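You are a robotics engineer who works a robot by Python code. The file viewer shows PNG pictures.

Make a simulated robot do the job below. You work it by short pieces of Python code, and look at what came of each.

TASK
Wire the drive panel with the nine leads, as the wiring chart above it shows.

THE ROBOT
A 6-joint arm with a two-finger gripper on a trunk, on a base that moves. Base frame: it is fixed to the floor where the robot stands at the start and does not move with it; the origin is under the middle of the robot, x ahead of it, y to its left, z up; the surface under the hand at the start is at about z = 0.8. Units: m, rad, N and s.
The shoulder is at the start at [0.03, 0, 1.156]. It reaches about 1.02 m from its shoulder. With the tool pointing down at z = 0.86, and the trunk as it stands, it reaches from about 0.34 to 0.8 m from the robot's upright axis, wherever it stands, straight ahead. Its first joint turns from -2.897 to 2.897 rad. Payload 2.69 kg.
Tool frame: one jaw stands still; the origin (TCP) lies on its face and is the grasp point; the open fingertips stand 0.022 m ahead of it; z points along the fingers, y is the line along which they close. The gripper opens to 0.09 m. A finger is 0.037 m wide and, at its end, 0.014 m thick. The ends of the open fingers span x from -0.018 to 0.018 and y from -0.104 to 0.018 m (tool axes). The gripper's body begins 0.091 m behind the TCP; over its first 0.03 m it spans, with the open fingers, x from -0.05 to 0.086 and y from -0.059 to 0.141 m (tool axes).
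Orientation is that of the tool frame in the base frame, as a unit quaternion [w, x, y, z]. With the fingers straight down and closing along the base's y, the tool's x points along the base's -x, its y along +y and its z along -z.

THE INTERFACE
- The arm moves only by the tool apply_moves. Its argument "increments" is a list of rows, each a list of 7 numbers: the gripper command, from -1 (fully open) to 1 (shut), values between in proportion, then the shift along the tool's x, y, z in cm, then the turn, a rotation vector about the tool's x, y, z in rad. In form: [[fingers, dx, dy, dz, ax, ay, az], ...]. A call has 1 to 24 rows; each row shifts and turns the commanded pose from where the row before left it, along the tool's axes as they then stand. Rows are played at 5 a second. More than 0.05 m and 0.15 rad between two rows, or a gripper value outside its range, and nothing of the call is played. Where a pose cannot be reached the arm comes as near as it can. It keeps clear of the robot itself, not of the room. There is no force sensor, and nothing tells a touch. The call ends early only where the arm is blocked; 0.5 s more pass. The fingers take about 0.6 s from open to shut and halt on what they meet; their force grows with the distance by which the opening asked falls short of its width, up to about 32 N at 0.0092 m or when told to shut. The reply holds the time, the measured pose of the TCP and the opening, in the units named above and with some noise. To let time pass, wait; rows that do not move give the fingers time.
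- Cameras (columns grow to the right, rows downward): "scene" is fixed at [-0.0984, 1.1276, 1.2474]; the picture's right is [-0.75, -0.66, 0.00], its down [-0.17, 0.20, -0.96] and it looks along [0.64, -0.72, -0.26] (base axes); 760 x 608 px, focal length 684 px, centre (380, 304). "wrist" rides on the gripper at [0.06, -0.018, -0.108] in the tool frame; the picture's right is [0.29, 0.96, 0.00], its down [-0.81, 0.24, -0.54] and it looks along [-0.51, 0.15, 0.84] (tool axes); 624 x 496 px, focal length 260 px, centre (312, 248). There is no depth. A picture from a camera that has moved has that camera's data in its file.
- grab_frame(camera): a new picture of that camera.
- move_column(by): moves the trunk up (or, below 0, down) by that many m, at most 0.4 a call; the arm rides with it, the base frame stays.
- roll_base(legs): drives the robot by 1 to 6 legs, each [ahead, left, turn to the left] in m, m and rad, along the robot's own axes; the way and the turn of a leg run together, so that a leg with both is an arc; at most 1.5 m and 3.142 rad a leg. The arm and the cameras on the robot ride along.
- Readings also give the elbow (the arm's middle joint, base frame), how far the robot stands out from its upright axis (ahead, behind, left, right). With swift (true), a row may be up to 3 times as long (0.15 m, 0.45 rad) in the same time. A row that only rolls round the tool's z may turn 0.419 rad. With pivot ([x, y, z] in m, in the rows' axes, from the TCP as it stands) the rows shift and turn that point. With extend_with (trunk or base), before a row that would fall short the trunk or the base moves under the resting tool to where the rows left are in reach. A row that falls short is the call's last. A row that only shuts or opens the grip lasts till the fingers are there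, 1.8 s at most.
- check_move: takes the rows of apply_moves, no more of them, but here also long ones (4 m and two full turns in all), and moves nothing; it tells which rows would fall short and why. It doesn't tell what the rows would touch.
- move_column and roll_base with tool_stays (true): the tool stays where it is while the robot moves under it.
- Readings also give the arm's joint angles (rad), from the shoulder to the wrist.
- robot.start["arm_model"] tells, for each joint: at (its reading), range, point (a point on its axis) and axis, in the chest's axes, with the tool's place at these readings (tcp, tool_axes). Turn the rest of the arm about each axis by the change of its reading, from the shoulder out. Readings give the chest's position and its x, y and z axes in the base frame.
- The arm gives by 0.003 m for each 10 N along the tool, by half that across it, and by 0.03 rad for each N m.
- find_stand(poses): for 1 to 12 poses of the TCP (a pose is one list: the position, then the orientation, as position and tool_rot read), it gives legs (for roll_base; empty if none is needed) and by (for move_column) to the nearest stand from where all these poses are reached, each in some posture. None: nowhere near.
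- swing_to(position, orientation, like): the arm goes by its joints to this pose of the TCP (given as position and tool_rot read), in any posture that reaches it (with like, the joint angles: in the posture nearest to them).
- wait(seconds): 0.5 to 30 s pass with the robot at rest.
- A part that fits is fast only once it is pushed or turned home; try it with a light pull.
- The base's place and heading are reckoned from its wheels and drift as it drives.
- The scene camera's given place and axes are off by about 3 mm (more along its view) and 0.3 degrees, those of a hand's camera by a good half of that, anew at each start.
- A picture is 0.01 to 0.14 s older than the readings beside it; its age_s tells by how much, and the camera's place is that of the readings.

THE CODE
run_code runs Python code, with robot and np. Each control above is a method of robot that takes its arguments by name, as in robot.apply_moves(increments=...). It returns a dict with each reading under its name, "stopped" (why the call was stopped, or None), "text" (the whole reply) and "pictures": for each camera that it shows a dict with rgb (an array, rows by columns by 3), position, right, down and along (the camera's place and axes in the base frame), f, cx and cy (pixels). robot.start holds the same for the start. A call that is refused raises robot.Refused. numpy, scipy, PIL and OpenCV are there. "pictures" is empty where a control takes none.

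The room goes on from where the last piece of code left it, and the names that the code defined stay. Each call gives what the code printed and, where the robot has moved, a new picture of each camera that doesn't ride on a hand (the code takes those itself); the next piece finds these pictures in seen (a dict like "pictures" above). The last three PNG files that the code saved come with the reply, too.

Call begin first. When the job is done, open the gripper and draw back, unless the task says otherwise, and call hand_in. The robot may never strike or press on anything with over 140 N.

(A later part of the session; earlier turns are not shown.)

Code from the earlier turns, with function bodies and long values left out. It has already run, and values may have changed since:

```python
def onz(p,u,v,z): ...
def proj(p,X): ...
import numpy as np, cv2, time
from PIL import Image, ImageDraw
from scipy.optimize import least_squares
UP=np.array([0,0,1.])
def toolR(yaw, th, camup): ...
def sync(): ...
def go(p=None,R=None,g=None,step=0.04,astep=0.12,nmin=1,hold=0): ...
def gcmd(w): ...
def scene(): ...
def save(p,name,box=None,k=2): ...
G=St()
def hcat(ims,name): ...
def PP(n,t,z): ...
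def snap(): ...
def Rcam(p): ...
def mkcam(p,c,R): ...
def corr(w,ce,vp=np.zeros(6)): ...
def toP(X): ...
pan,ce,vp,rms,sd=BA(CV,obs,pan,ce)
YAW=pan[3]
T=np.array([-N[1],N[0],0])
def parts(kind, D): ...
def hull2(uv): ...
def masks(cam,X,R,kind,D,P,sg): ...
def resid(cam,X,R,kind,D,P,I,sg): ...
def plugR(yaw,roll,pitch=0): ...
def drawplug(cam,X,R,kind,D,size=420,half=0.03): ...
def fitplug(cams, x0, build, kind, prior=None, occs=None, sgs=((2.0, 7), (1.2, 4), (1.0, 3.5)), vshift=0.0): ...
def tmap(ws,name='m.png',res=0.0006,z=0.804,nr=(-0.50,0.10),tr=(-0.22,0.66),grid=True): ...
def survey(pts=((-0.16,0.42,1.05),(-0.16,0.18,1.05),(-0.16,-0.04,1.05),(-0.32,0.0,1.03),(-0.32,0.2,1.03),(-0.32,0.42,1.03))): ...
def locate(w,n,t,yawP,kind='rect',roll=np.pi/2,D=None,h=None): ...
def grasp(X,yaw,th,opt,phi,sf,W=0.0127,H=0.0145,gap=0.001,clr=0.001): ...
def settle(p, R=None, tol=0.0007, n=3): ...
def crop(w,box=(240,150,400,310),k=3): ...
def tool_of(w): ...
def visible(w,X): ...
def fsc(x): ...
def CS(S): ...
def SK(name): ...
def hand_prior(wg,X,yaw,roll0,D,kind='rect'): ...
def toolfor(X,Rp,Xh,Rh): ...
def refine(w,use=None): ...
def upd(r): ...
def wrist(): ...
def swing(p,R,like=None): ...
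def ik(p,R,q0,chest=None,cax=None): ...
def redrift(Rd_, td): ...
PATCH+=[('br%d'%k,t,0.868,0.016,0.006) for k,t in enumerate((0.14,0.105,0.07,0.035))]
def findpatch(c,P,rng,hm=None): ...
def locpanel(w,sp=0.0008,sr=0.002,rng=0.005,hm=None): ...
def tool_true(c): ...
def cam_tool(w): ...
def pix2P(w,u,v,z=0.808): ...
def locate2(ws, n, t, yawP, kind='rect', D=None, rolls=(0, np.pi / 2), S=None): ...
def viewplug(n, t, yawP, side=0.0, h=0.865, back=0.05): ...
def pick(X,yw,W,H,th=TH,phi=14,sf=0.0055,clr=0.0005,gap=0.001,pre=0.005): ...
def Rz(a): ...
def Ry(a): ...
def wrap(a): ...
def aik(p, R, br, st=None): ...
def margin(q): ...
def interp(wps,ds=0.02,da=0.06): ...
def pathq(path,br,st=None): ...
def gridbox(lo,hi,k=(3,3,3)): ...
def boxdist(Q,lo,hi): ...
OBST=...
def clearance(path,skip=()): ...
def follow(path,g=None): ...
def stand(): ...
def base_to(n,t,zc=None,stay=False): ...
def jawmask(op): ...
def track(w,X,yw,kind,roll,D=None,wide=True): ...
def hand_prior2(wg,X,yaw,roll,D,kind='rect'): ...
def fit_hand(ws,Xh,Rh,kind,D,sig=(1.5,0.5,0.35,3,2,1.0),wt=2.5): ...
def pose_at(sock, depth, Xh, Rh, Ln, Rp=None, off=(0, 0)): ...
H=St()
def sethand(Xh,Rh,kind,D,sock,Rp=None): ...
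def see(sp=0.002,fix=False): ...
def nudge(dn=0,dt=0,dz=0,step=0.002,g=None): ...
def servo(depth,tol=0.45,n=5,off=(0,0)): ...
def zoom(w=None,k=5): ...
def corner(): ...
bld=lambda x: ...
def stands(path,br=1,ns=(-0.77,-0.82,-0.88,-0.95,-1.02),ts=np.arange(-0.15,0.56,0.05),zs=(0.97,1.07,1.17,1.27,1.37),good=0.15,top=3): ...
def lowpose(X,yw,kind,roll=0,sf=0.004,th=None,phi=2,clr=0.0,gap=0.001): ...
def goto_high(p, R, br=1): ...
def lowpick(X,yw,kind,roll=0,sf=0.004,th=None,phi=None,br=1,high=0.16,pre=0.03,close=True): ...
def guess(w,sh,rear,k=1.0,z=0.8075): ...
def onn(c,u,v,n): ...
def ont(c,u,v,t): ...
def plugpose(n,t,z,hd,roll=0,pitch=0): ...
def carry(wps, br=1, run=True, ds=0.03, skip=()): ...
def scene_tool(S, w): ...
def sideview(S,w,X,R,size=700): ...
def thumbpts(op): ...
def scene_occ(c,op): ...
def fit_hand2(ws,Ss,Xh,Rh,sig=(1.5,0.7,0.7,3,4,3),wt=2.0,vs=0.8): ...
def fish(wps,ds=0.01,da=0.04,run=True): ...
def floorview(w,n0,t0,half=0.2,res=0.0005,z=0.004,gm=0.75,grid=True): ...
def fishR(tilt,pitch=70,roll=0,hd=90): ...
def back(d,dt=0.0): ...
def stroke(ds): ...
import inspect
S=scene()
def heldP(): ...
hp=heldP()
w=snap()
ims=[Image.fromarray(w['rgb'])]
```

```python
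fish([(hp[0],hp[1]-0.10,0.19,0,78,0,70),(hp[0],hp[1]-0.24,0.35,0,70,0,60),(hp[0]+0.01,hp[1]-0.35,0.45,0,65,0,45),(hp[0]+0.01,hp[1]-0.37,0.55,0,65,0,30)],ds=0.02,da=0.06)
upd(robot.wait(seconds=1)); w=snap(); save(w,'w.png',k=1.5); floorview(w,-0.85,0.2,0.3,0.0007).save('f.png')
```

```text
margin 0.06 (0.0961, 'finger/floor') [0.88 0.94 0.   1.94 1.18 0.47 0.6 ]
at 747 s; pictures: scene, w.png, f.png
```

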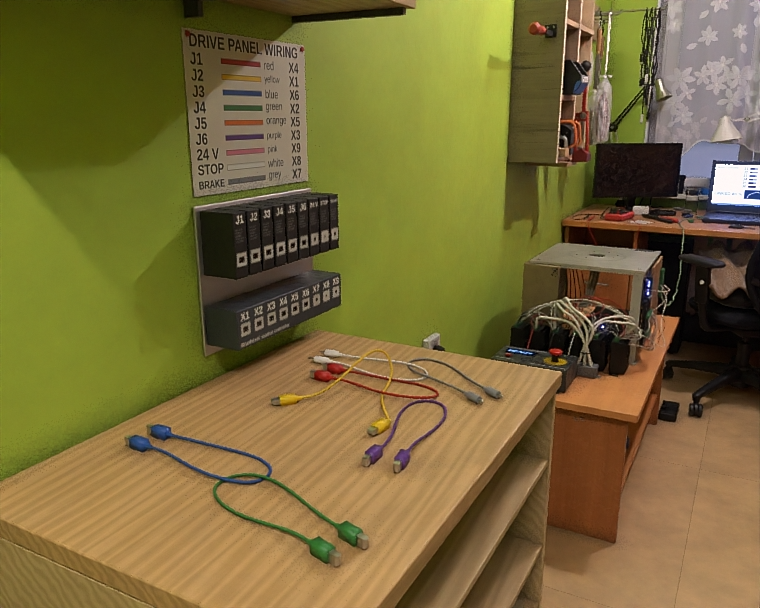

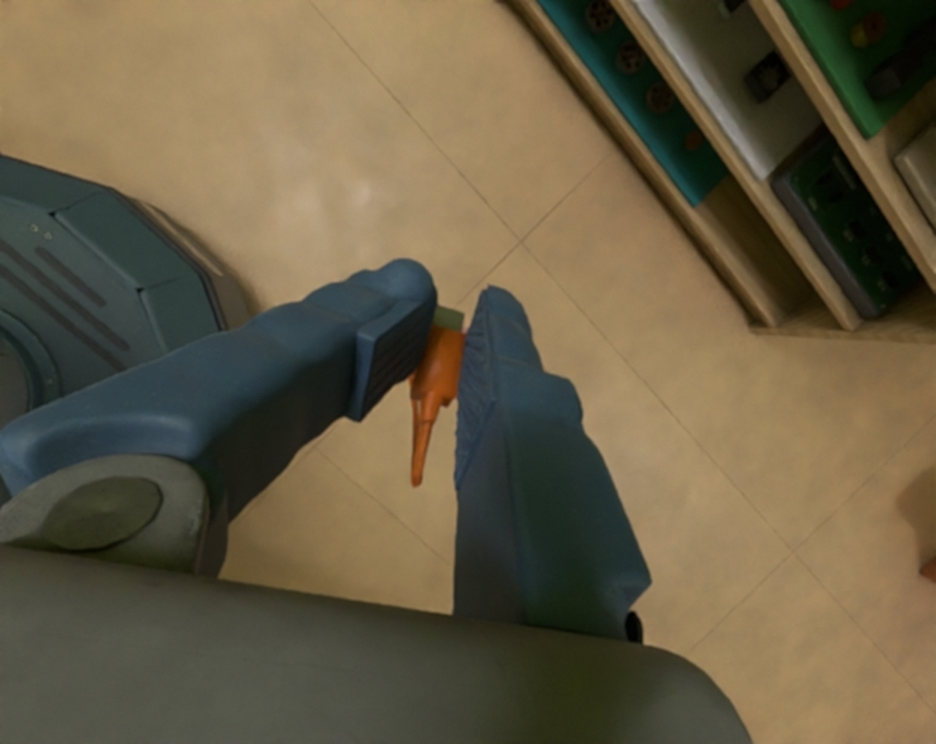

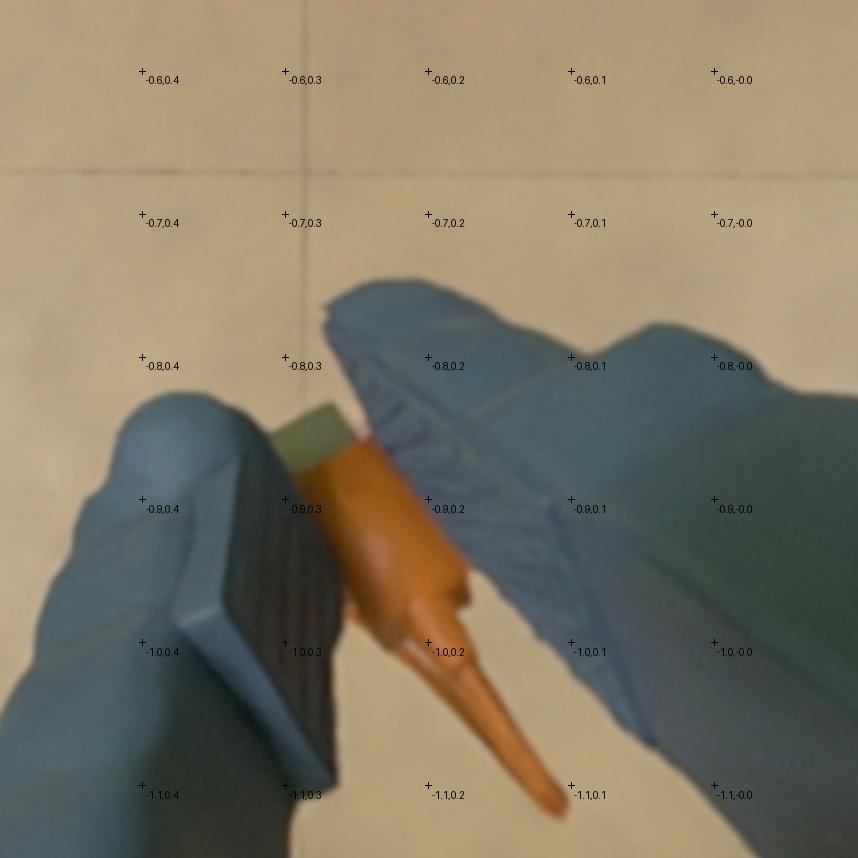

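```python
fish([(-0.92,0.45,0.55,0,70,0,-10),(-0.93,0.45,0.55,0,72,0,-50)],ds=0.03,da=0.08)
upd(robot.wait(seconds=1)); w=snap(); save(w,'w.png',k=1.5); floorview(w,-0.85,0.2,0.3,0.0007).save('f.png')
```

```text
margin -1.00 (0.3556, 'block/table') [ 0.39  0.83  0.    2.42 -2.79  0.42  0.12]
Traceback (most recent call last):
  File "code99", line 1, in <module>
    fish([(-0.92,0.45,0.55,0,70,0,-10),(-0.93,0.45,0.55,0,72,0,-50)],ds=0.03,da=0.08)
    ~~~~^^^^^^^^^^^^^^^^^^^^^^^^^^^^^^^^^^^^^^^^^^^^^^^^^^^^^^^^^^^^^^^^^^^^^^^^^^^^^
  File "code69", line 8, in fish
    if m<0.02 or cl[0]<0.015: raise RuntimeError('path not safe')
                              ^^^^^^^^^^^^^^^^^^^^^^^^^^^^^^^^^^^
RuntimeError: path not safe
at 747 s; pictures: none, as the robot has not moved
```

```python
fish([(-0.80,0.45,0.58,0,55,0,0),(-0.80,0.47,0.58,0,60,0,-50)],ds=0.03,da=0.08)
upd(robot.wait(seconds=1)); w=snap(); save(w,'w.png',k=1.5); floorview(w,-0.85,0.2,0.3,0.0007).save('f.png')
```

```text
margin -1.00 (0.2881, 'thumb/table') [ 0.16  0.83  0.    2.21 -2.31  0.45 -0.15]
Traceback (most recent call last):
  File "code100", line 1, in <module>
    fish([(-0.80,0.45,0.58,0,55,0,0),(-0.80,0.47,0.58,0,60,0,-50)],ds=0.03,da=0.08)
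    ~~~~^^^^^^^^^^^^^^^^^^^^^^^^^^^^^^^^^^^^^^^^^^^^^^^^^^^^^^^^^^^^^^^^^^^^^^^^^^^
  File "code69", line 8, in fish
    if m<0.02 or cl[0]<0.015: raise RuntimeError('path not safe')
                              ^^^^^^^^^^^^^^^^^^^^^^^^^^^^^^^^^^^
RuntimeError: path not safe
at 747 s; pictures: none, as the robot has not moved
```

```python
fish([(-0.72,0.40,0.62,0,35,0,0),(-0.72,0.42,0.62,0,35,0,-50)],ds=0.03,da=0.08)
upd(robot.wait(seconds=1)); w=snap(); save(w,'w.png',k=1.5); floorview(w,-0.85,0.2,0.3,0.0007).save('f.png')
```

```text
margin -1.00 (0.2162, 'thumb/table') [ 0.11  0.93  0.    2.12 -2.34  0.89 -0.09]
Traceback (most recent call last):
  File "code101", line 1, in <module>
    fish([(-0.72,0.40,0.62,0,35,0,0),(-0.72,0.42,0.62,0,35,0,-50)],ds=0.03,da=0.08)
    ~~~~^^^^^^^^^^^^^^^^^^^^^^^^^^^^^^^^^^^^^^^^^^^^^^^^^^^^^^^^^^^^^^^^^^^^^^^^^^^
  File "code69", line 8, in fish
    if m<0.02 or cl[0]<0.015: raise RuntimeError('path not safe')
                              ^^^^^^^^^^^^^^^^^^^^^^^^^^^^^^^^^^^
RuntimeError: path not safe
at 747 s; pictures: none, as the robot has not moved
```

```python
fish([(-0.92,0.10,0.55,0,78,0,50)],ds=0.03,da=0.08)
upd(robot.wait(seconds=1)); w=snap(); save(w,'w.png',k=1.5); floorview(w,-0.85,0.2,0.3,0.0007).save('f.png')
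```

```text
margin 0.37 (0.3274, 'block/table') [1.02 1.14 0.   1.3  0.28 0.79 1.03]
at 751 s; pictures: scene, w.png, f.png
```

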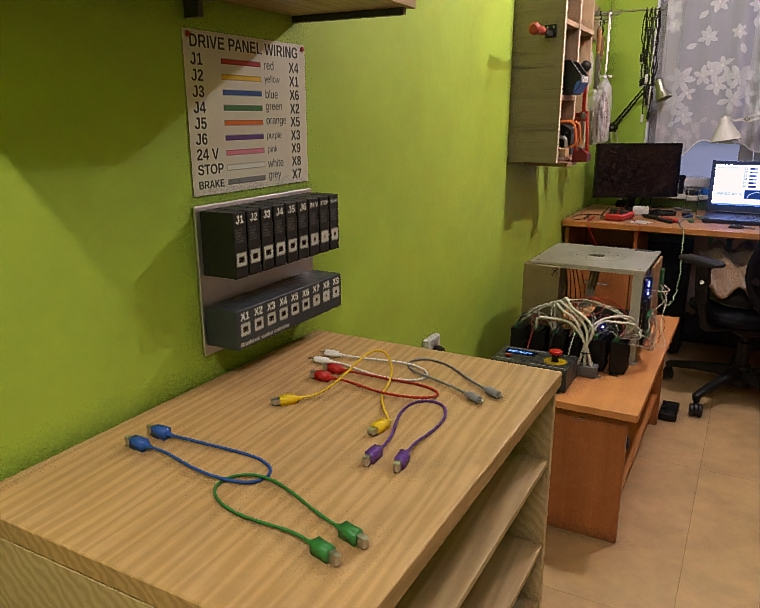

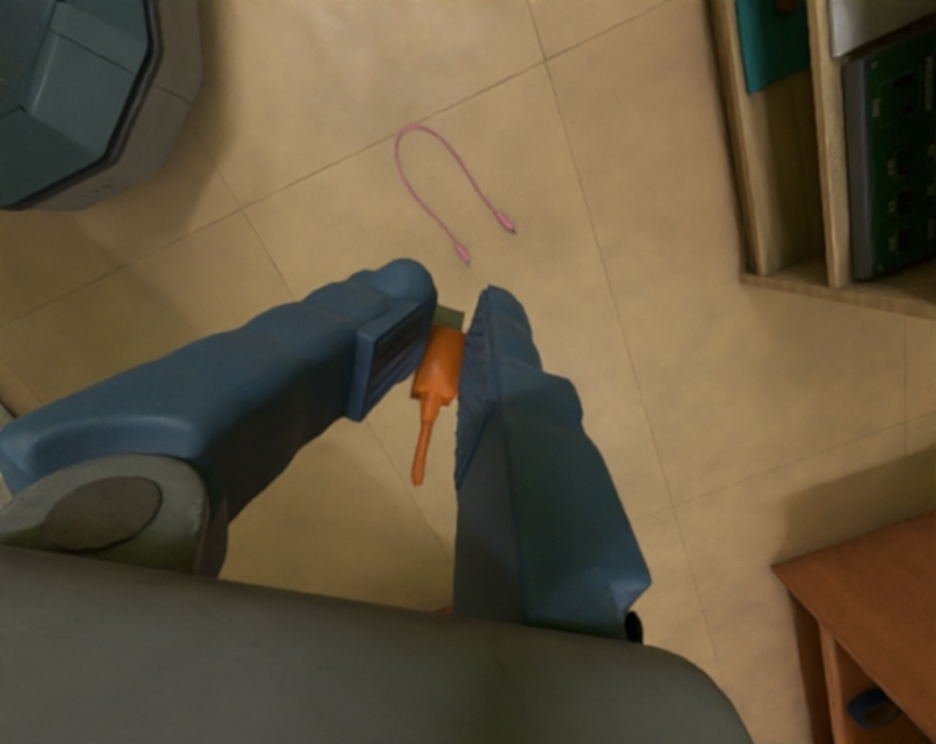

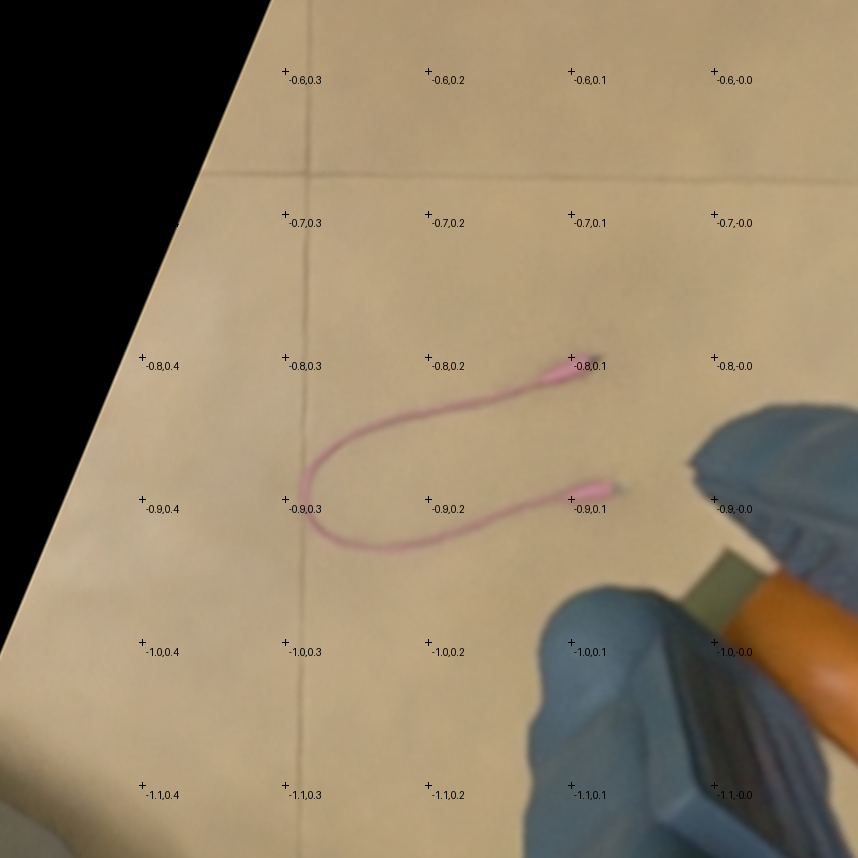

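```python
upd(robot.move_column(by=0.28)); sync(); print(stand(),heldP())
fish([(-0.85,0.25,1.05,0,60,0,30),(-0.66,0.45,1.28,0,35,0,-10)],ds=0.04,da=0.08)
OBST['pink']=([-0.95,0.06,0],[-0.79,0.30,0.02])
for st in [(-0.8,0.66,1.2),(-0.85,0.66,1.1)]:
    for wp in [(-0.05,0.33,1.25,-15,0,20),(-0.28,0.33,1.0,-15,0,0),(-0.03,0.27,0.81,-15,0,0),(-0.25,0.2,1.28,-10,0,0)]:
        p,R=plugpose(*wp); q=aik(p,R,1,st); print(st,wp,None if q is None else q.round(2),round(margin(q),2),clearance([(p,R)],('finger','thumb')))
```

```text
[-1.3045  0.6258  1.2114] [-0.9195  0.1003  0.8285]
margin 0.04 (0.3574, 'block/table') [0.33 0.15 0.   1.99 1.22 0.14 1.83]
(-0.8, 0.66, 1.2) (-0.05, 0.33, 1.25, -15, 0, 20) [0.51 0.57 0.   1.8  2.81 0.76 0.18] 0.05 (0.0685, 'cam/shelf')
(-0.8, 0.66, 1.2) (-0.28, 0.33, 1.0, -15, 0, 0) [0.79 0.71 0.   2.31 2.6  1.05 0.01] 0.26 (0.2057, 'body/table')
(-0.8, 0.66, 1.2) (-0.03, 0.27, 0.81, -15, 0, 0) [0.57 1.38 0.   1.29 2.74 0.71 0.14] 0.13 (0.0157, 'body/table')
(-0.8, 0.66, 1.2) (-0.25, 0.2, 1.28, -10, 0, 0) [0.96 0.35 0.   1.8  1.61 0.69 1.1 ] 0.59 (0.1243, 'cam/shelf')
(-0.85, 0.66, 1.1) (-0.05, 0.33, 1.25, -15, 0, 20) [0.47 0.53 0.   1.56 2.74 0.49 0.3 ] 0.12 (0.0685, 'cam/shelf')
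(-0.85, 0.66, 1.1) (-0.28, 0.33, 1.0, -15, 0, 0) [0.71 0.49 0.   2.23 2.58 0.78 0.19] 0.28 (0.2057, 'body/table')
(-0.85, 0.66, 1.1) (-0.03, 0.27, 0.81, -15, 0, 0) [0.53 1.23 0.   1.25 2.69 0.53 0.24] 0.17 (0.0157, 'body/table')
(-0.85, 0.66, 1.1) (-0.25, 0.2, 1.28, -10, 0, 0) [0.89 0.34 0.   1.53 1.28 0.65 1.55] 0.55 (0.1243, 'cam/shelf')
at 763 s; pictures: scene
```

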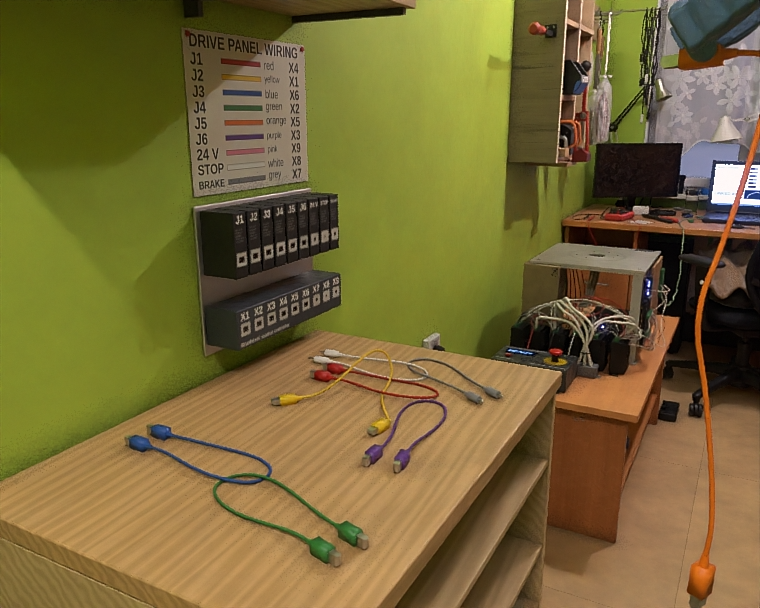

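```python
st=stand(); base_to(-0.97,0.66); print(stand(),heldP())
base_to(-0.85,0.66,1.12,stay=True); print(stand(),heldP(),G.q.round(2))
carry([(-0.30,0.30,1.28,-25,0,-10)])
w=snap(); save(w,'w.png',k=1.5)
c,x,k,rms=locpanel(w,0.02,0.01,0.025,jawmask(w['open'])); print((x*1000).round(1),k,rms)
```

```text
[-0.9704  0.6582  1.2126] [-0.3258  0.4799  1.279 ]
[-0.8504  0.661   1.1223] [-0.3258  0.4799  1.279 ] [ 0.46 -0.2   0.    2.11  0.73  0.37  2.27]
margin 0.21 (0.1217, 'thumb/shelf')
[-12.7  11.5  -3.1  -4.8  -0.5   7.5] 25 0.14849098319412893
at 773 s; pictures: scene, w.png
```

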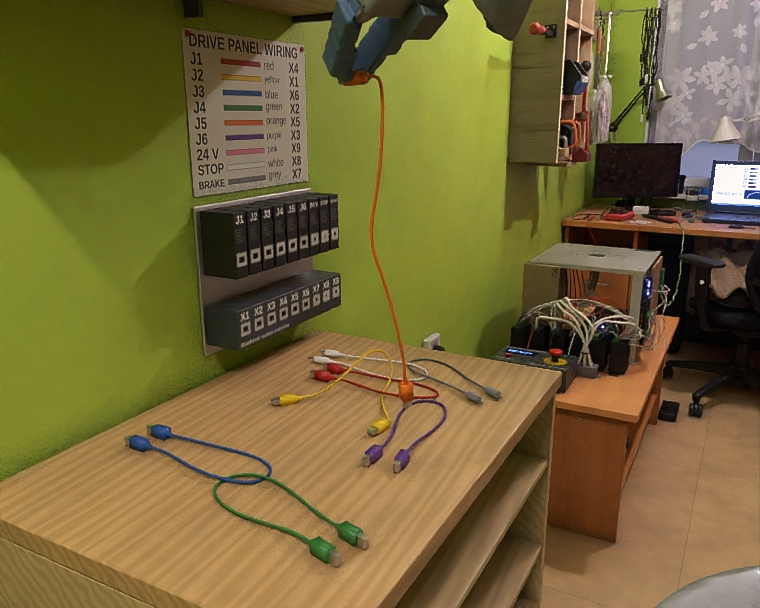

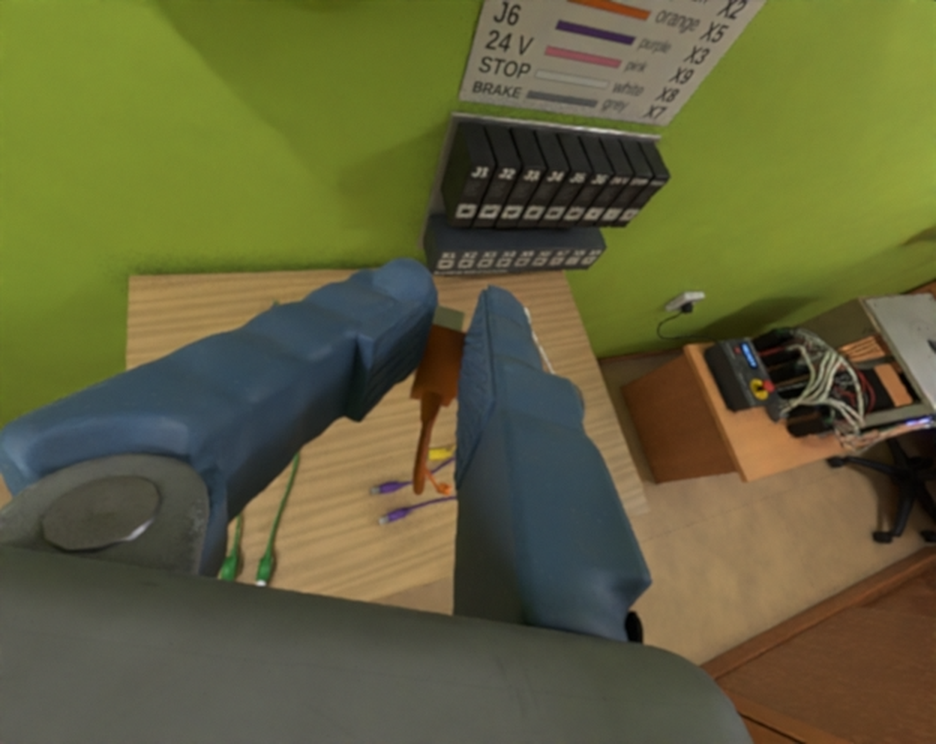

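```python
print(G.DR.round(4),G.Dt)
src='''
def reloc(ws,rng=0.02,apply=True):
    # planar drift of the base from wrist views of the panel
    obs=[]
    for w in ws:
        hm=jawmask(w['open']); c,x,k,rms=locpanel(w,0.02,0.01,rng,hm)
        if k<4: continue
        ob=[o for o in (findpatch(c,P,0.002,hm) for P in PATCH) if o and o[2]>(0.85 if o[3][0]=='s' else 0.9)]
        obs.append((w,np.array([o[0] for o in ob]),np.array([o[1] for o in ob])))
    if not obs: print('no fix'); return None
    b=np.r_[G.chest[:2],0]
    def cam(w,x,v):
        Rd=Rz(x[2]); return corr(mkcam(w,Rd@(w['position']-b)+b+[x[0],x[1],0],Rd@Rcam(w)),ce,v)
    def f(x):
        r=[x[:2]/0.02,x[2:3]/0.01]
        for i,(w,Xs,U) in enumerate(obs):
            v=x[3+6*i:9+6*i]; r+=[((proj(cam(w,x,v),Xs)-U)/0.25).ravel(),v[:3]/0.0008,v[3:]/0.002]
        return np.concatenate(r)
    s=least_squares(f,np.zeros(3+6*len(obs)),loss='soft_l1',x_scale=0.001); x=s.x
    print('drift mm %s mrad %.1f'%((x[:2]*1000).round(1),x[2]*1000),[len(o[1]) for o in obs],(x[3:]*1000).round(1))
    if apply: Rd=Rz(x[2]); redrift(Rd,b-Rd@b+[x[0],x[1],0])
    return x
'''
exec(src); open('lib6.py','w').write(src)
w1=w; carry([(-0.16,0.30,1.26,-20,0,10)]); w2=snap(); x=reloc([w1,w2]); print(heldP())
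```

```text
[[1. 0. 0.]
 [0. 1. 0.]
 [0. 0. 1.]] [-0.0006  0.0036  0.    ]
margin 0.09 (0.0685, 'cam/shelf')
drift mm [-16.6   3.1] mrad 10.6 [25, 8] [-0.1  0.2 -0.5 -0.9  0.7  0.8  0.1 -0.2  0.4 -1.8 -1.2 -0.3]
[-0.1716  0.3141  1.26  ]
at 780 s; pictures: scene
```

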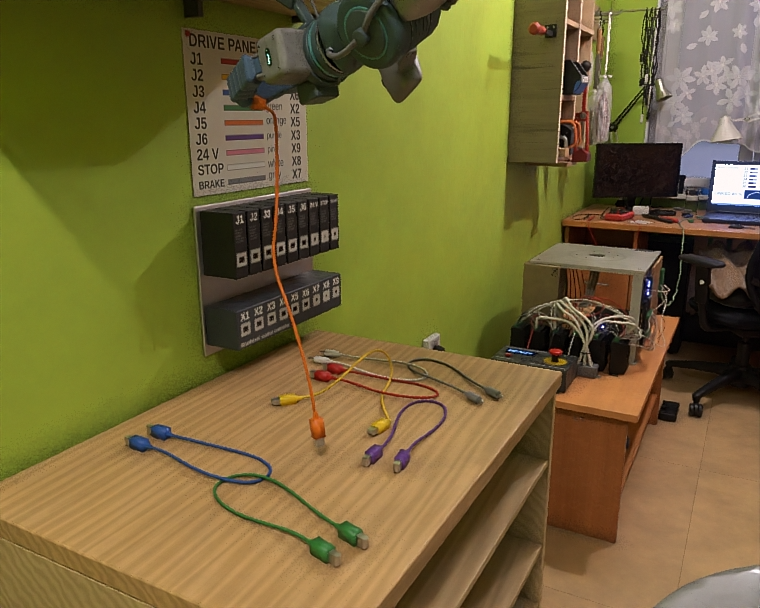

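```python
carry([(-0.04,0.33,1.255,-15,0,10)],ds=0.012); upd(robot.wait(seconds=1)); S0=scene()
carry([(-0.07,0.33,1.21,-15,0,10),(-0.20,0.33,1.10,-15,0,0)],ds=0.012); S1=scene()
hcat([Image.fromarray(s['rgb'][50:580,100:500]) for s in (S0,S1)],'s.png')
```

```text
margin 0.13 (0.0494, 'block/shelf')
margin 0.13 (0.0494, 'block/shelf')
at 793 s; pictures: scene, s.png
```

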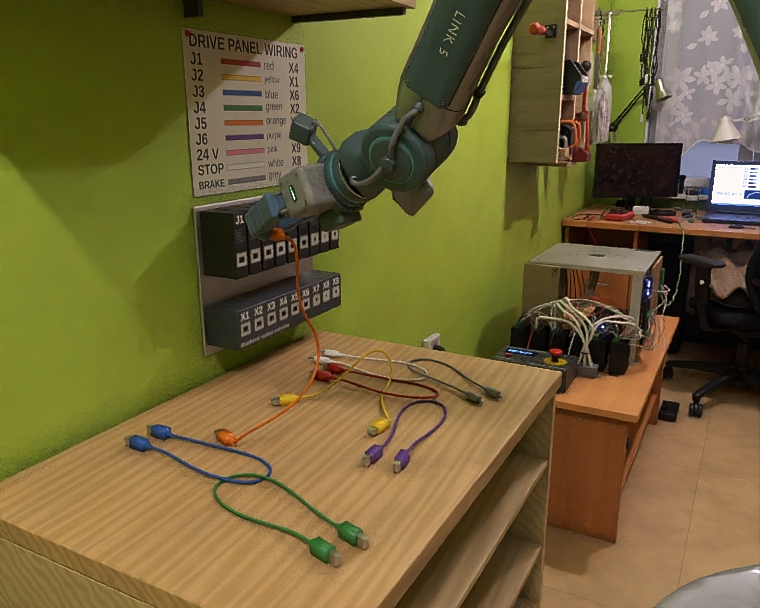

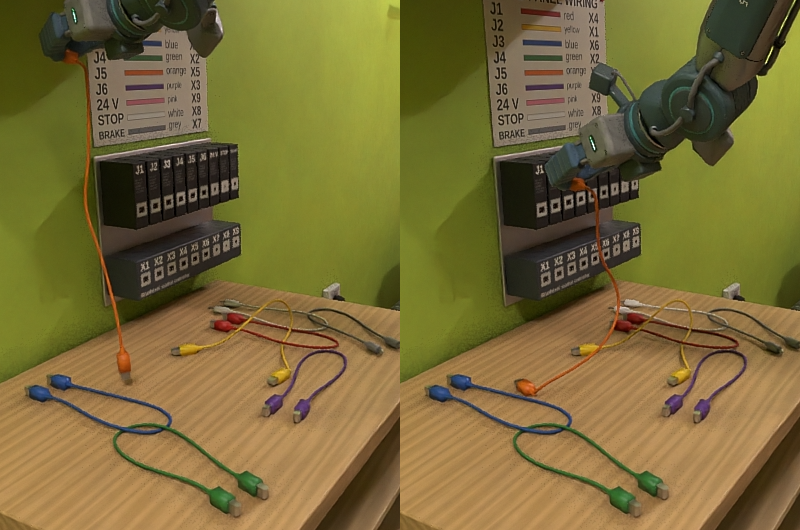

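```python
carry([(-0.16,0.31,0.98,-12,0,-5),(-0.07,0.285,0.87,-10,0,-20)],ds=0.012); w=snap(); save(w,'w.png',k=1.5)
```

```text
margin 0.14 (0.0653, 'finger/table')
at 799 s; pictures: scene, w.png
```

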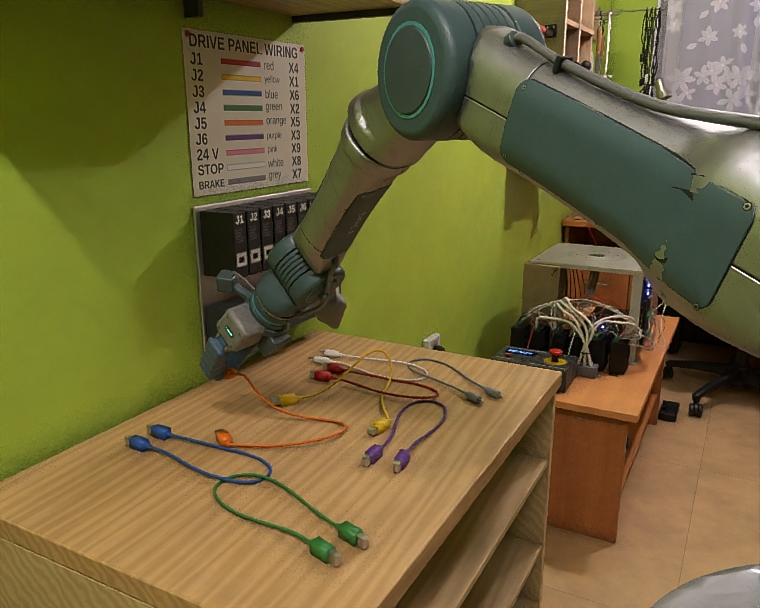

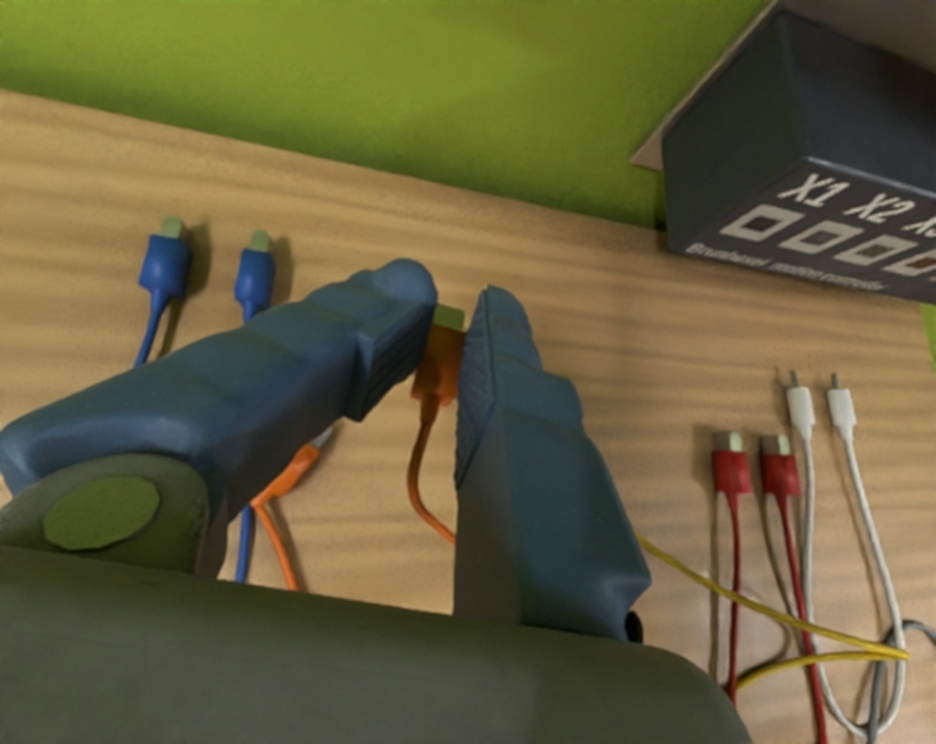

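```python
carry([(-0.05,0.28,0.817,-5,0,-18)],ds=0.012)
go(g=gcmd(0.028),hold=3); go(G.cp+UP*0.12,step=0.02)
p,R=PP(-0.30,0.33,1.0),toolR(YAW+np.radians(-10),np.radians(60),True)
path=interp([(G.cp,G.cR),(p,R)],0.04,0.1); print(pathq(path,1)[0],clearance(path),pathq(path,1)[1][-1].round(2))
w=snap(); save(w,'w.png',k=1.5)
```

```text
margin 0.15 (0.0121, 'finger/table')
0.23445507231008508 (0.0917, 'finger/wall') [0.64 0.53 0.   1.86 0.71 0.36 2.05]
at 803 s; pictures: scene, w.png
```

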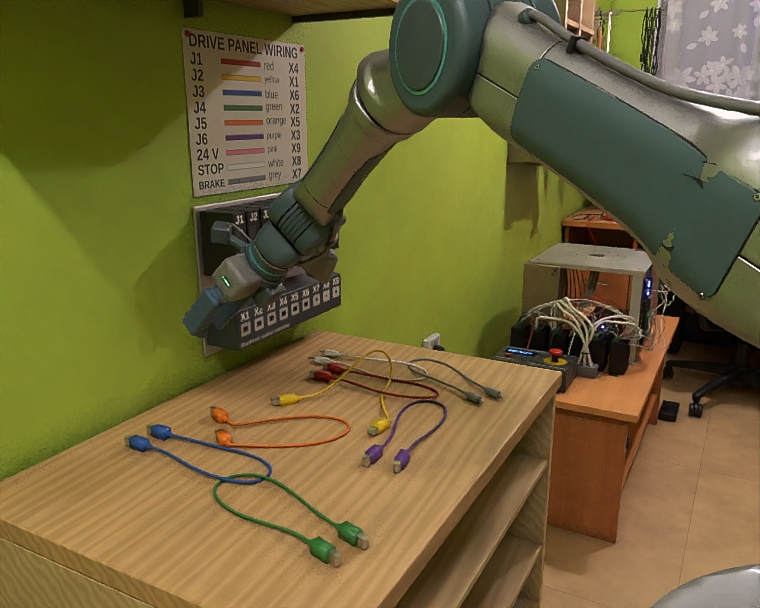

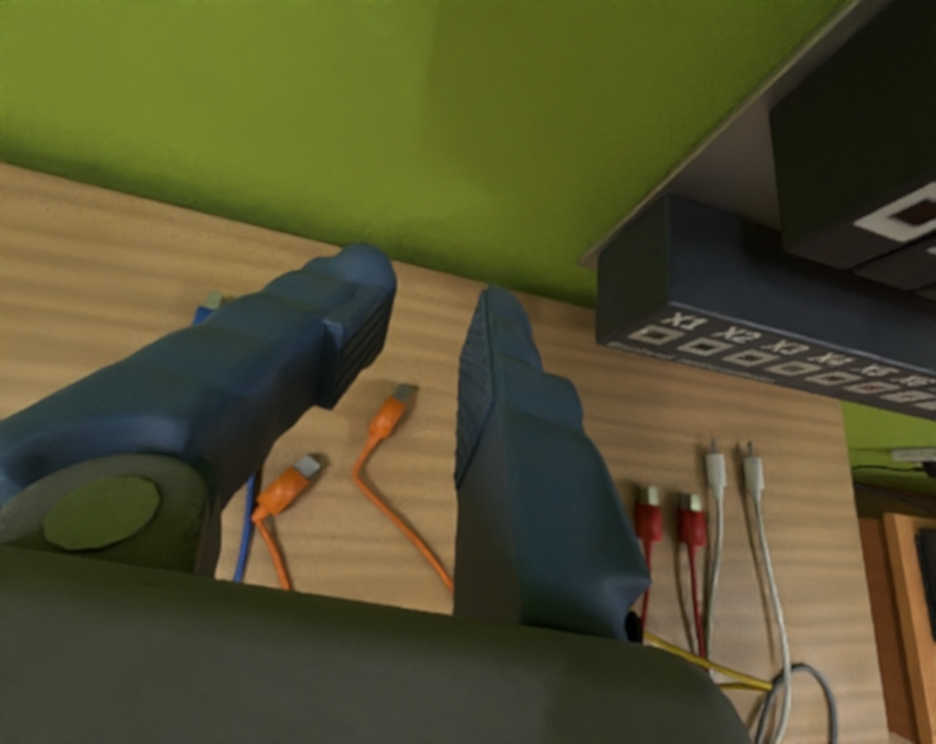

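```python
Xp=PP(-0.35,0.297,0.808)
for z in (0.0,0.1,0.2):
    pg,Rg=grasp(Xp,YAW+np.radians(90),np.radians(90),'A',np.radians(3),0.005,W=0.052,H=0.0145)
    for br in (1,-1):
        q=aik(pg+UP*z,Rg,br); print(z,br,q.round(2),round(margin(q),2))
print(G.q.round(2),toP(pg))
path=interp([(G.cp,G.cR),(PP(-0.28,0.33,1.0),toolR(YAW+np.radians(10),np.radians(70),True)),(pg+UP*0.12-T*0.06,Rg)],0.04,0.1); print(pathq(path,1)[0],clearance(path))
follow(path,g=gcmd(0.062)); w=snap(); save(w,'w.png',k=1.5)
```

```text
0.0 1 [0.64 0.96 0.   1.47 0.05 0.66 0.88] 0.56
0.0 -1 [ 0.64  0.96  0.    1.47 -3.09 -0.66 -2.26] -0.23
0.1 1 [0.64 0.8  0.   1.48 0.04 0.82 0.89] 0.72
0.1 -1 [ 0.64  0.8   0.    1.48 -3.1  -0.82 -2.25] -0.23
0.2 1 [0.64 0.68 0.   1.41 0.04 1.01 0.9 ] 0.91
0.2 -1 [ 0.64  0.68  0.    1.41 -3.1  -1.01 -2.24] -0.24
[0.55 1.03 0.   1.12 1.06 0.37 1.74] [-0.3234  0.284   0.824 ]
0.2729715536082976 (0.0917, 'finger/wall')
at 808 s; pictures: scene, w.png
```

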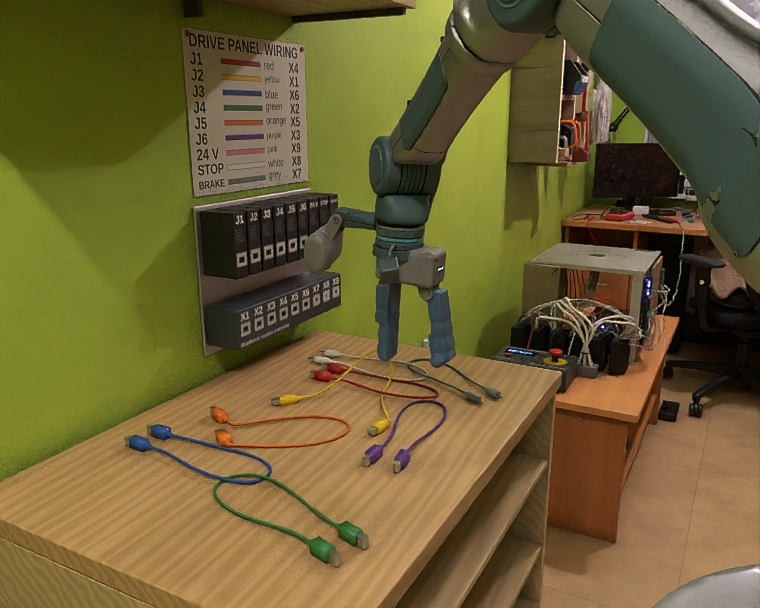

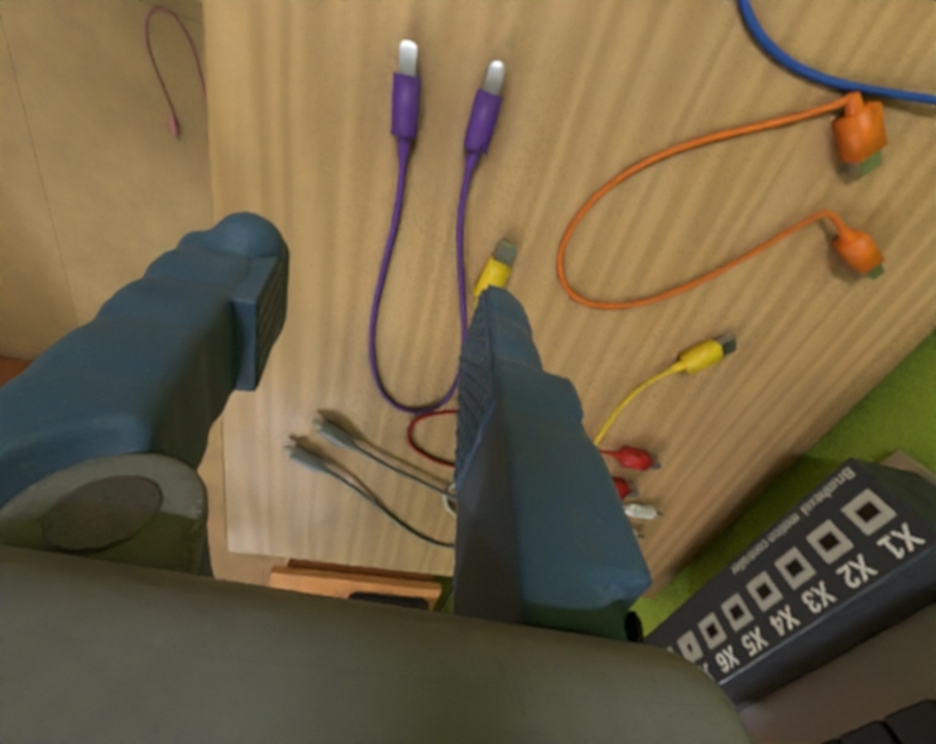

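```python
res=[];ims=[]
for sh,re in (((490,92),(478,148)),((407,75),(404,138))):
    X,yw=guess(w,sh,re,1.5); X,yw,im,rms=track(w,X,yw,'rect',np.pi/2); print(toP(X),np.degrees(yw-YAW).round(1),round(rms,2)); res.append((X,yw)); ims.append(im)
hcat(ims,'f.png')
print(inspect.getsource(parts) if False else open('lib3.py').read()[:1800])
```

```text
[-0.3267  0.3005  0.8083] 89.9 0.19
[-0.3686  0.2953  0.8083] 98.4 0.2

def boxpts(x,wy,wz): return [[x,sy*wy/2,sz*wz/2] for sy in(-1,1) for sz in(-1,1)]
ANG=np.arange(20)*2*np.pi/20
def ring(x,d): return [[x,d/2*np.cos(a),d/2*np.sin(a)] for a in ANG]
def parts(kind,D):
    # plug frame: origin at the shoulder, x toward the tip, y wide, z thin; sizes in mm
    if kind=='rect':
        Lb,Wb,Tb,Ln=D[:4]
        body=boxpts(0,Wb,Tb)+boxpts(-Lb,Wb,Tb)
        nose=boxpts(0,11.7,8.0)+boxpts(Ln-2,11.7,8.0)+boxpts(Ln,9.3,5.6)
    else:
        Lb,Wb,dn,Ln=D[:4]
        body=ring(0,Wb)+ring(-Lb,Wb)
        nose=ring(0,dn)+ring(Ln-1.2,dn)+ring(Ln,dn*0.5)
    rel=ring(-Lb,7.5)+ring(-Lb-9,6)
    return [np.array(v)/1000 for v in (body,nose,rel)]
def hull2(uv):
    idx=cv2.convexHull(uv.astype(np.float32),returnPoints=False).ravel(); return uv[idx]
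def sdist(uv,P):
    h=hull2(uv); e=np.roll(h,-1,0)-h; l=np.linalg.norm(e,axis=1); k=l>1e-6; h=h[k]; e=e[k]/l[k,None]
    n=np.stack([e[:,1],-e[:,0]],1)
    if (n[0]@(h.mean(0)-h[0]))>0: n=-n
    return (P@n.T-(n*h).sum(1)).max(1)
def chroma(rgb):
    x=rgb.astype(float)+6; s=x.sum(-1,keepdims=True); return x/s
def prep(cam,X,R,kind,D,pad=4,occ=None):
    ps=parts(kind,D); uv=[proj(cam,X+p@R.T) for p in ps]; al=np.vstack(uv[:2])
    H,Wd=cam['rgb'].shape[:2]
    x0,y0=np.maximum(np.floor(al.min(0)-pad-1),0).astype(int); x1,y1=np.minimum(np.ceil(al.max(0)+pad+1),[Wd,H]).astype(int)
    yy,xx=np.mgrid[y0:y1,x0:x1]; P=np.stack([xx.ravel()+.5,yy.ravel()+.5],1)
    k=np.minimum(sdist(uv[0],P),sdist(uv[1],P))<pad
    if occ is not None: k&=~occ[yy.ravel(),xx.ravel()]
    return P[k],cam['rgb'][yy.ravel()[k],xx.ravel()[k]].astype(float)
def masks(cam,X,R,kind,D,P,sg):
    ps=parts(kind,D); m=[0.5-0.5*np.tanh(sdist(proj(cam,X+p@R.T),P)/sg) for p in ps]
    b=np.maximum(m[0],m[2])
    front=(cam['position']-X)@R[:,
at 808 s; pictures: f.png
```

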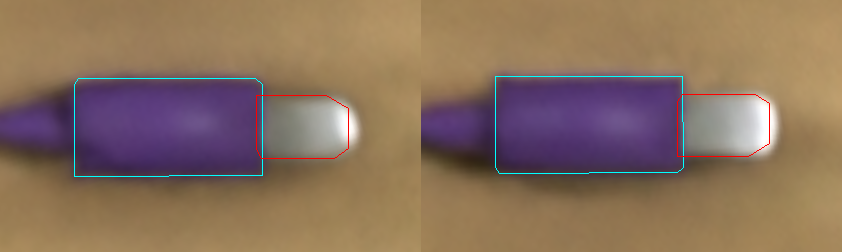

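```python
XA,ywA=res[0]; XB,ywB=res[1]; yw=YAW+np.radians(93)
def gp(X,phi,clr,gap,sf=0.013): return grasp(X,yw,np.radians(90),'A',np.radians(phi),sf,W=0.0127,H=0.0145,gap=gap,clr=clr)
pg,Rg=gp(XA,2,0.0018,0.004); go(pg+UP*0.04,Rg,g=gcmd(0.072)); go(pg+UP*0.005,step=0.012); print(settle(pg,Rg)); w0=snap()
XA2=XB+Rg[:,1]*[1,1,0]*0.0127+plugR(yw,0)[:,0]*0.003
pg2,_=gp(XA2,2,0.0018,0.0); go(pg2,step=0.004); w1=snap()
hcat([crop(w_,(130,130,380,380),2.5) for w_ in (w0,w1)],'w.png'); save(scene(),'s.png',(300,330,500,500),4)
```

```text
[0.2723 0.6582 0.8134]
at 814 s; pictures: scene, w.png, s.png
```

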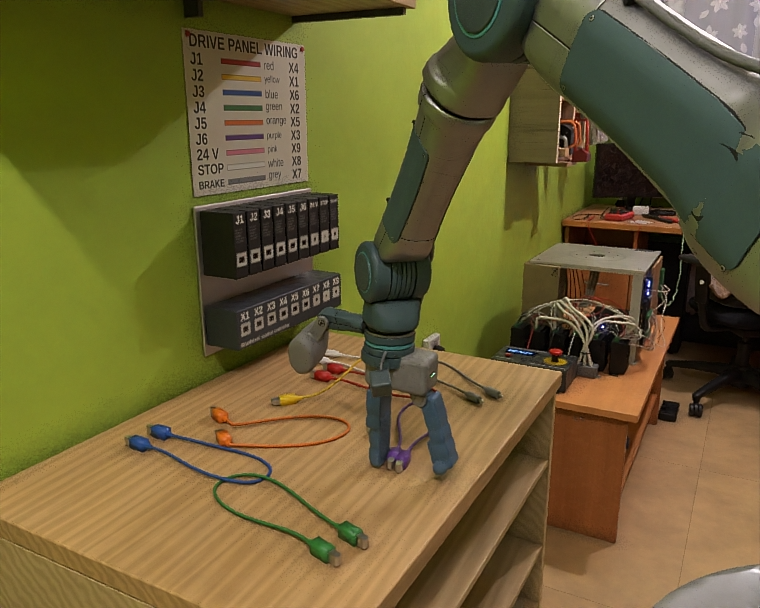

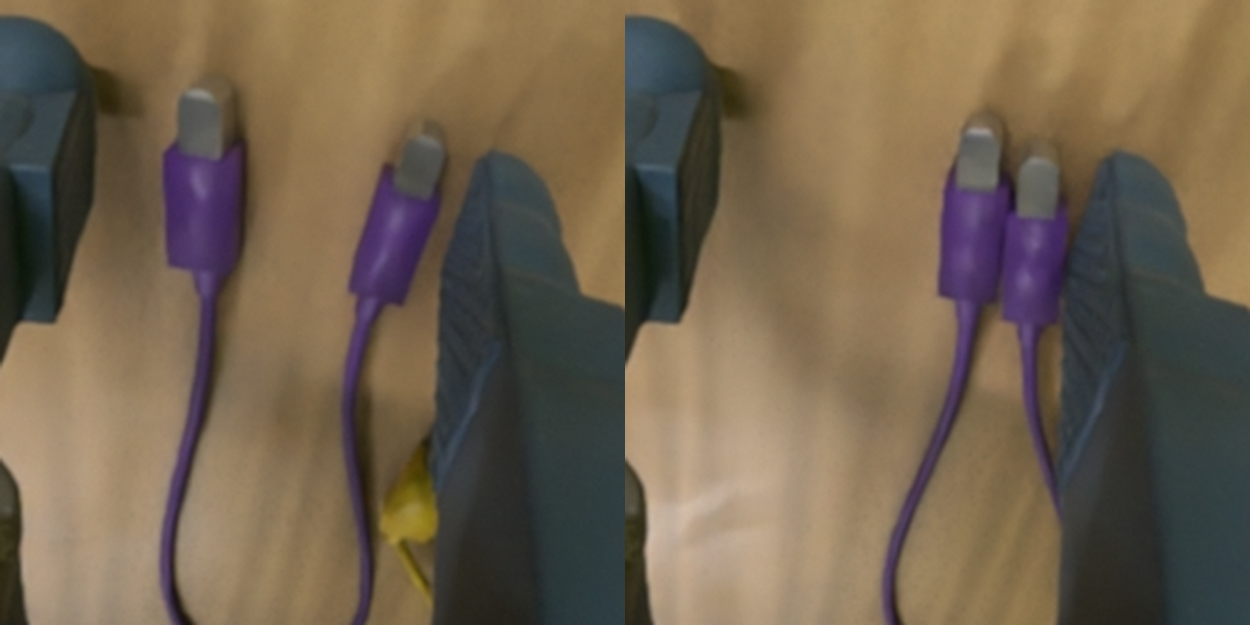

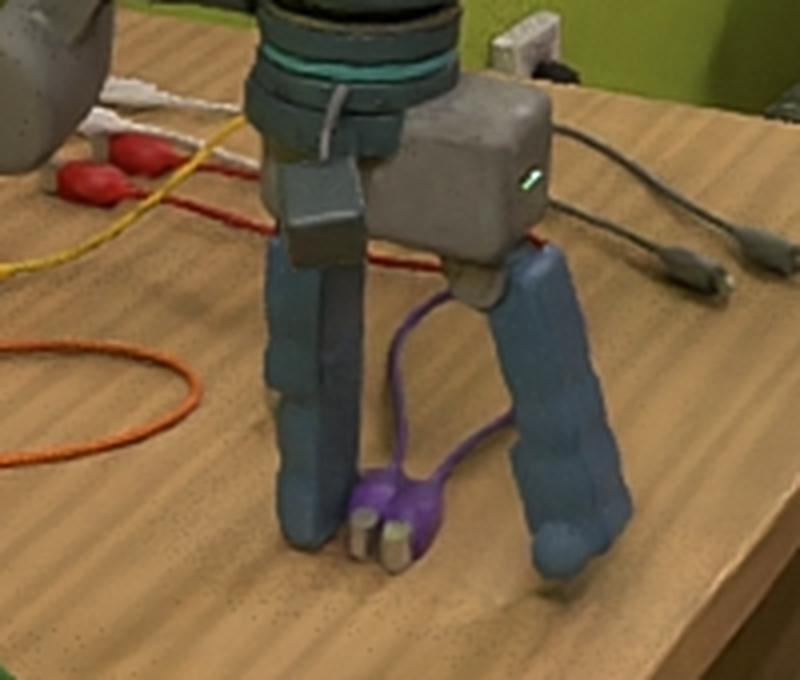

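```python
go(g=gcmd(0.036),hold=3)
pg3,Rg3=gp(XA2,5,0.0012,0.0005); print(settle(pg3,Rg3)); w0=snap(); ops=[]
for ww in (0.029,0.024,0.019,0.0): go(g=gcmd(ww),hold=3); ops.append(G.open)
w1=snap(); go(G.cp+UP*0.02+T*0.02,step=0.008); w2=snap(); ops.append(G.open); print(ops)
hcat([crop(w_,(220,150,350,330),3.2) for w_ in (w0,w1,w2)],'w.png'); save(scene(),'s.png',(300,330,500,500),4)
```

```text
[-0.1363 -0.409   0.4837]
[0.0292, 0.0255, 0.0243, 0.0243, 0.0241]
at 835 s; pictures: scene, w.png, s.png
```

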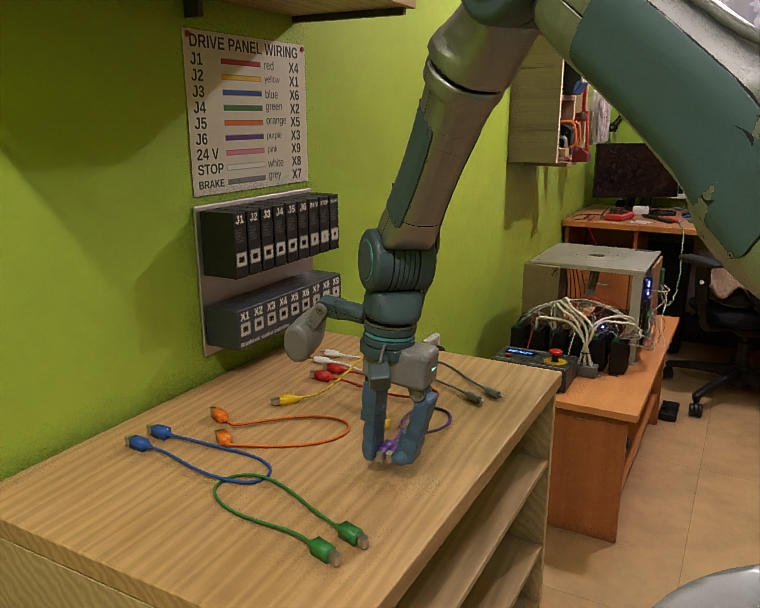

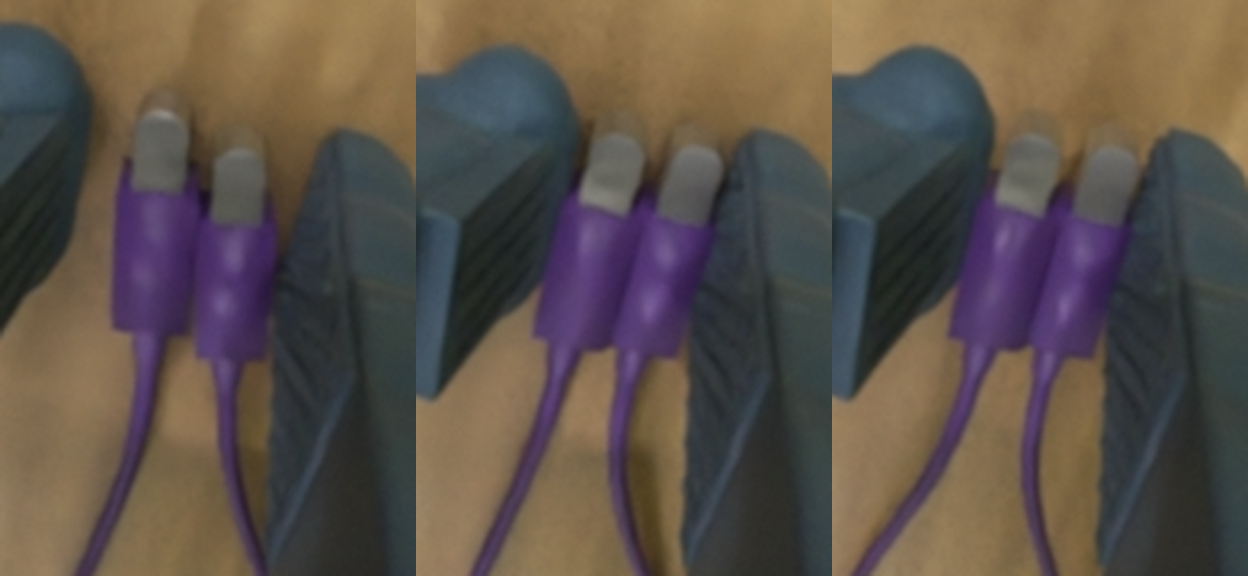

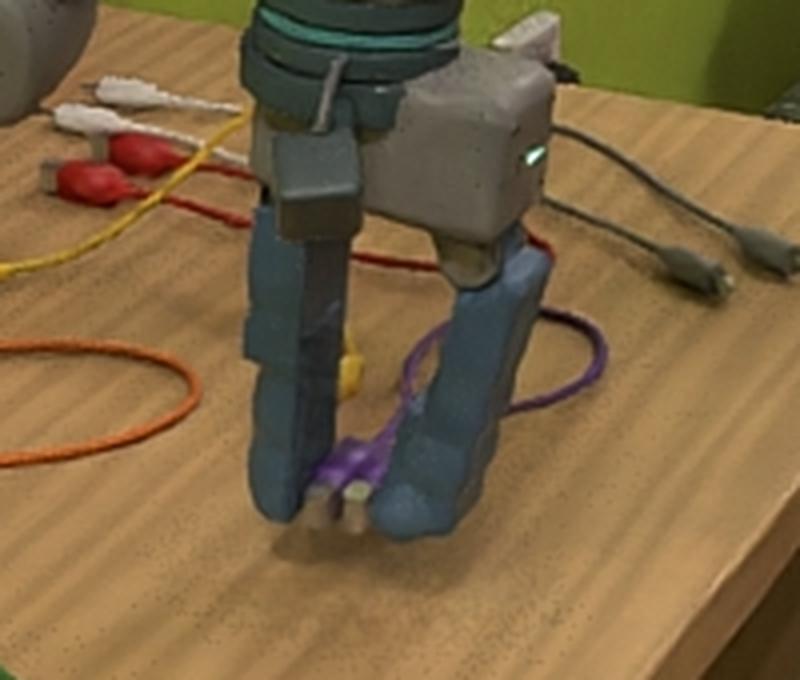

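```python
H.X=np.array([-0.02,-0.012,0.016]); H.kind='loop'
def loopR(rho,pitch=78,tilt=0,roll=0): return fishR(tilt,pitch,roll,rho+180)
def lpath(wps,ds=0.01,da=0.04):
    cur=(G.cp+G.cR@H.X,G.cR)
    pl=interp([cur]+[(PP(*w_[:3]),loopR(*w_[3:])) for w_ in wps],ds,da); return [(X_-R_@H.X,R_) for X_,R_ in pl]
def lgo(wps,ds=0.01,da=0.04,run=True,mc=0.015,mm=0.02):
    path=lpath(wps,ds,da); m,qs=pathq(path,1); cl=clearance(path); print('margin %.3f'%m,cl,None if qs[-1] is None else qs[-1].round(2))
    if run:
        if m<mm or cl[0]<mc: raise RuntimeError('path not safe')
        follow(path)
hp=heldP(); print(hp)
lgo([(hp[0]+0.01,hp[1]+0.04,0.801+0.085,-90,80)])
w=snap(); save(w,'w.png',k=1.5); save(scene(),'s.png',(280,310,520,510),4)
```

```text
[-0.3613  0.2945  0.8266]
margin 0.465 (0.0207, 'finger/table') [0.62 0.8  0.   1.55 0.18 0.9  0.83]
at 840 s; pictures: scene, w.png, s.png
```

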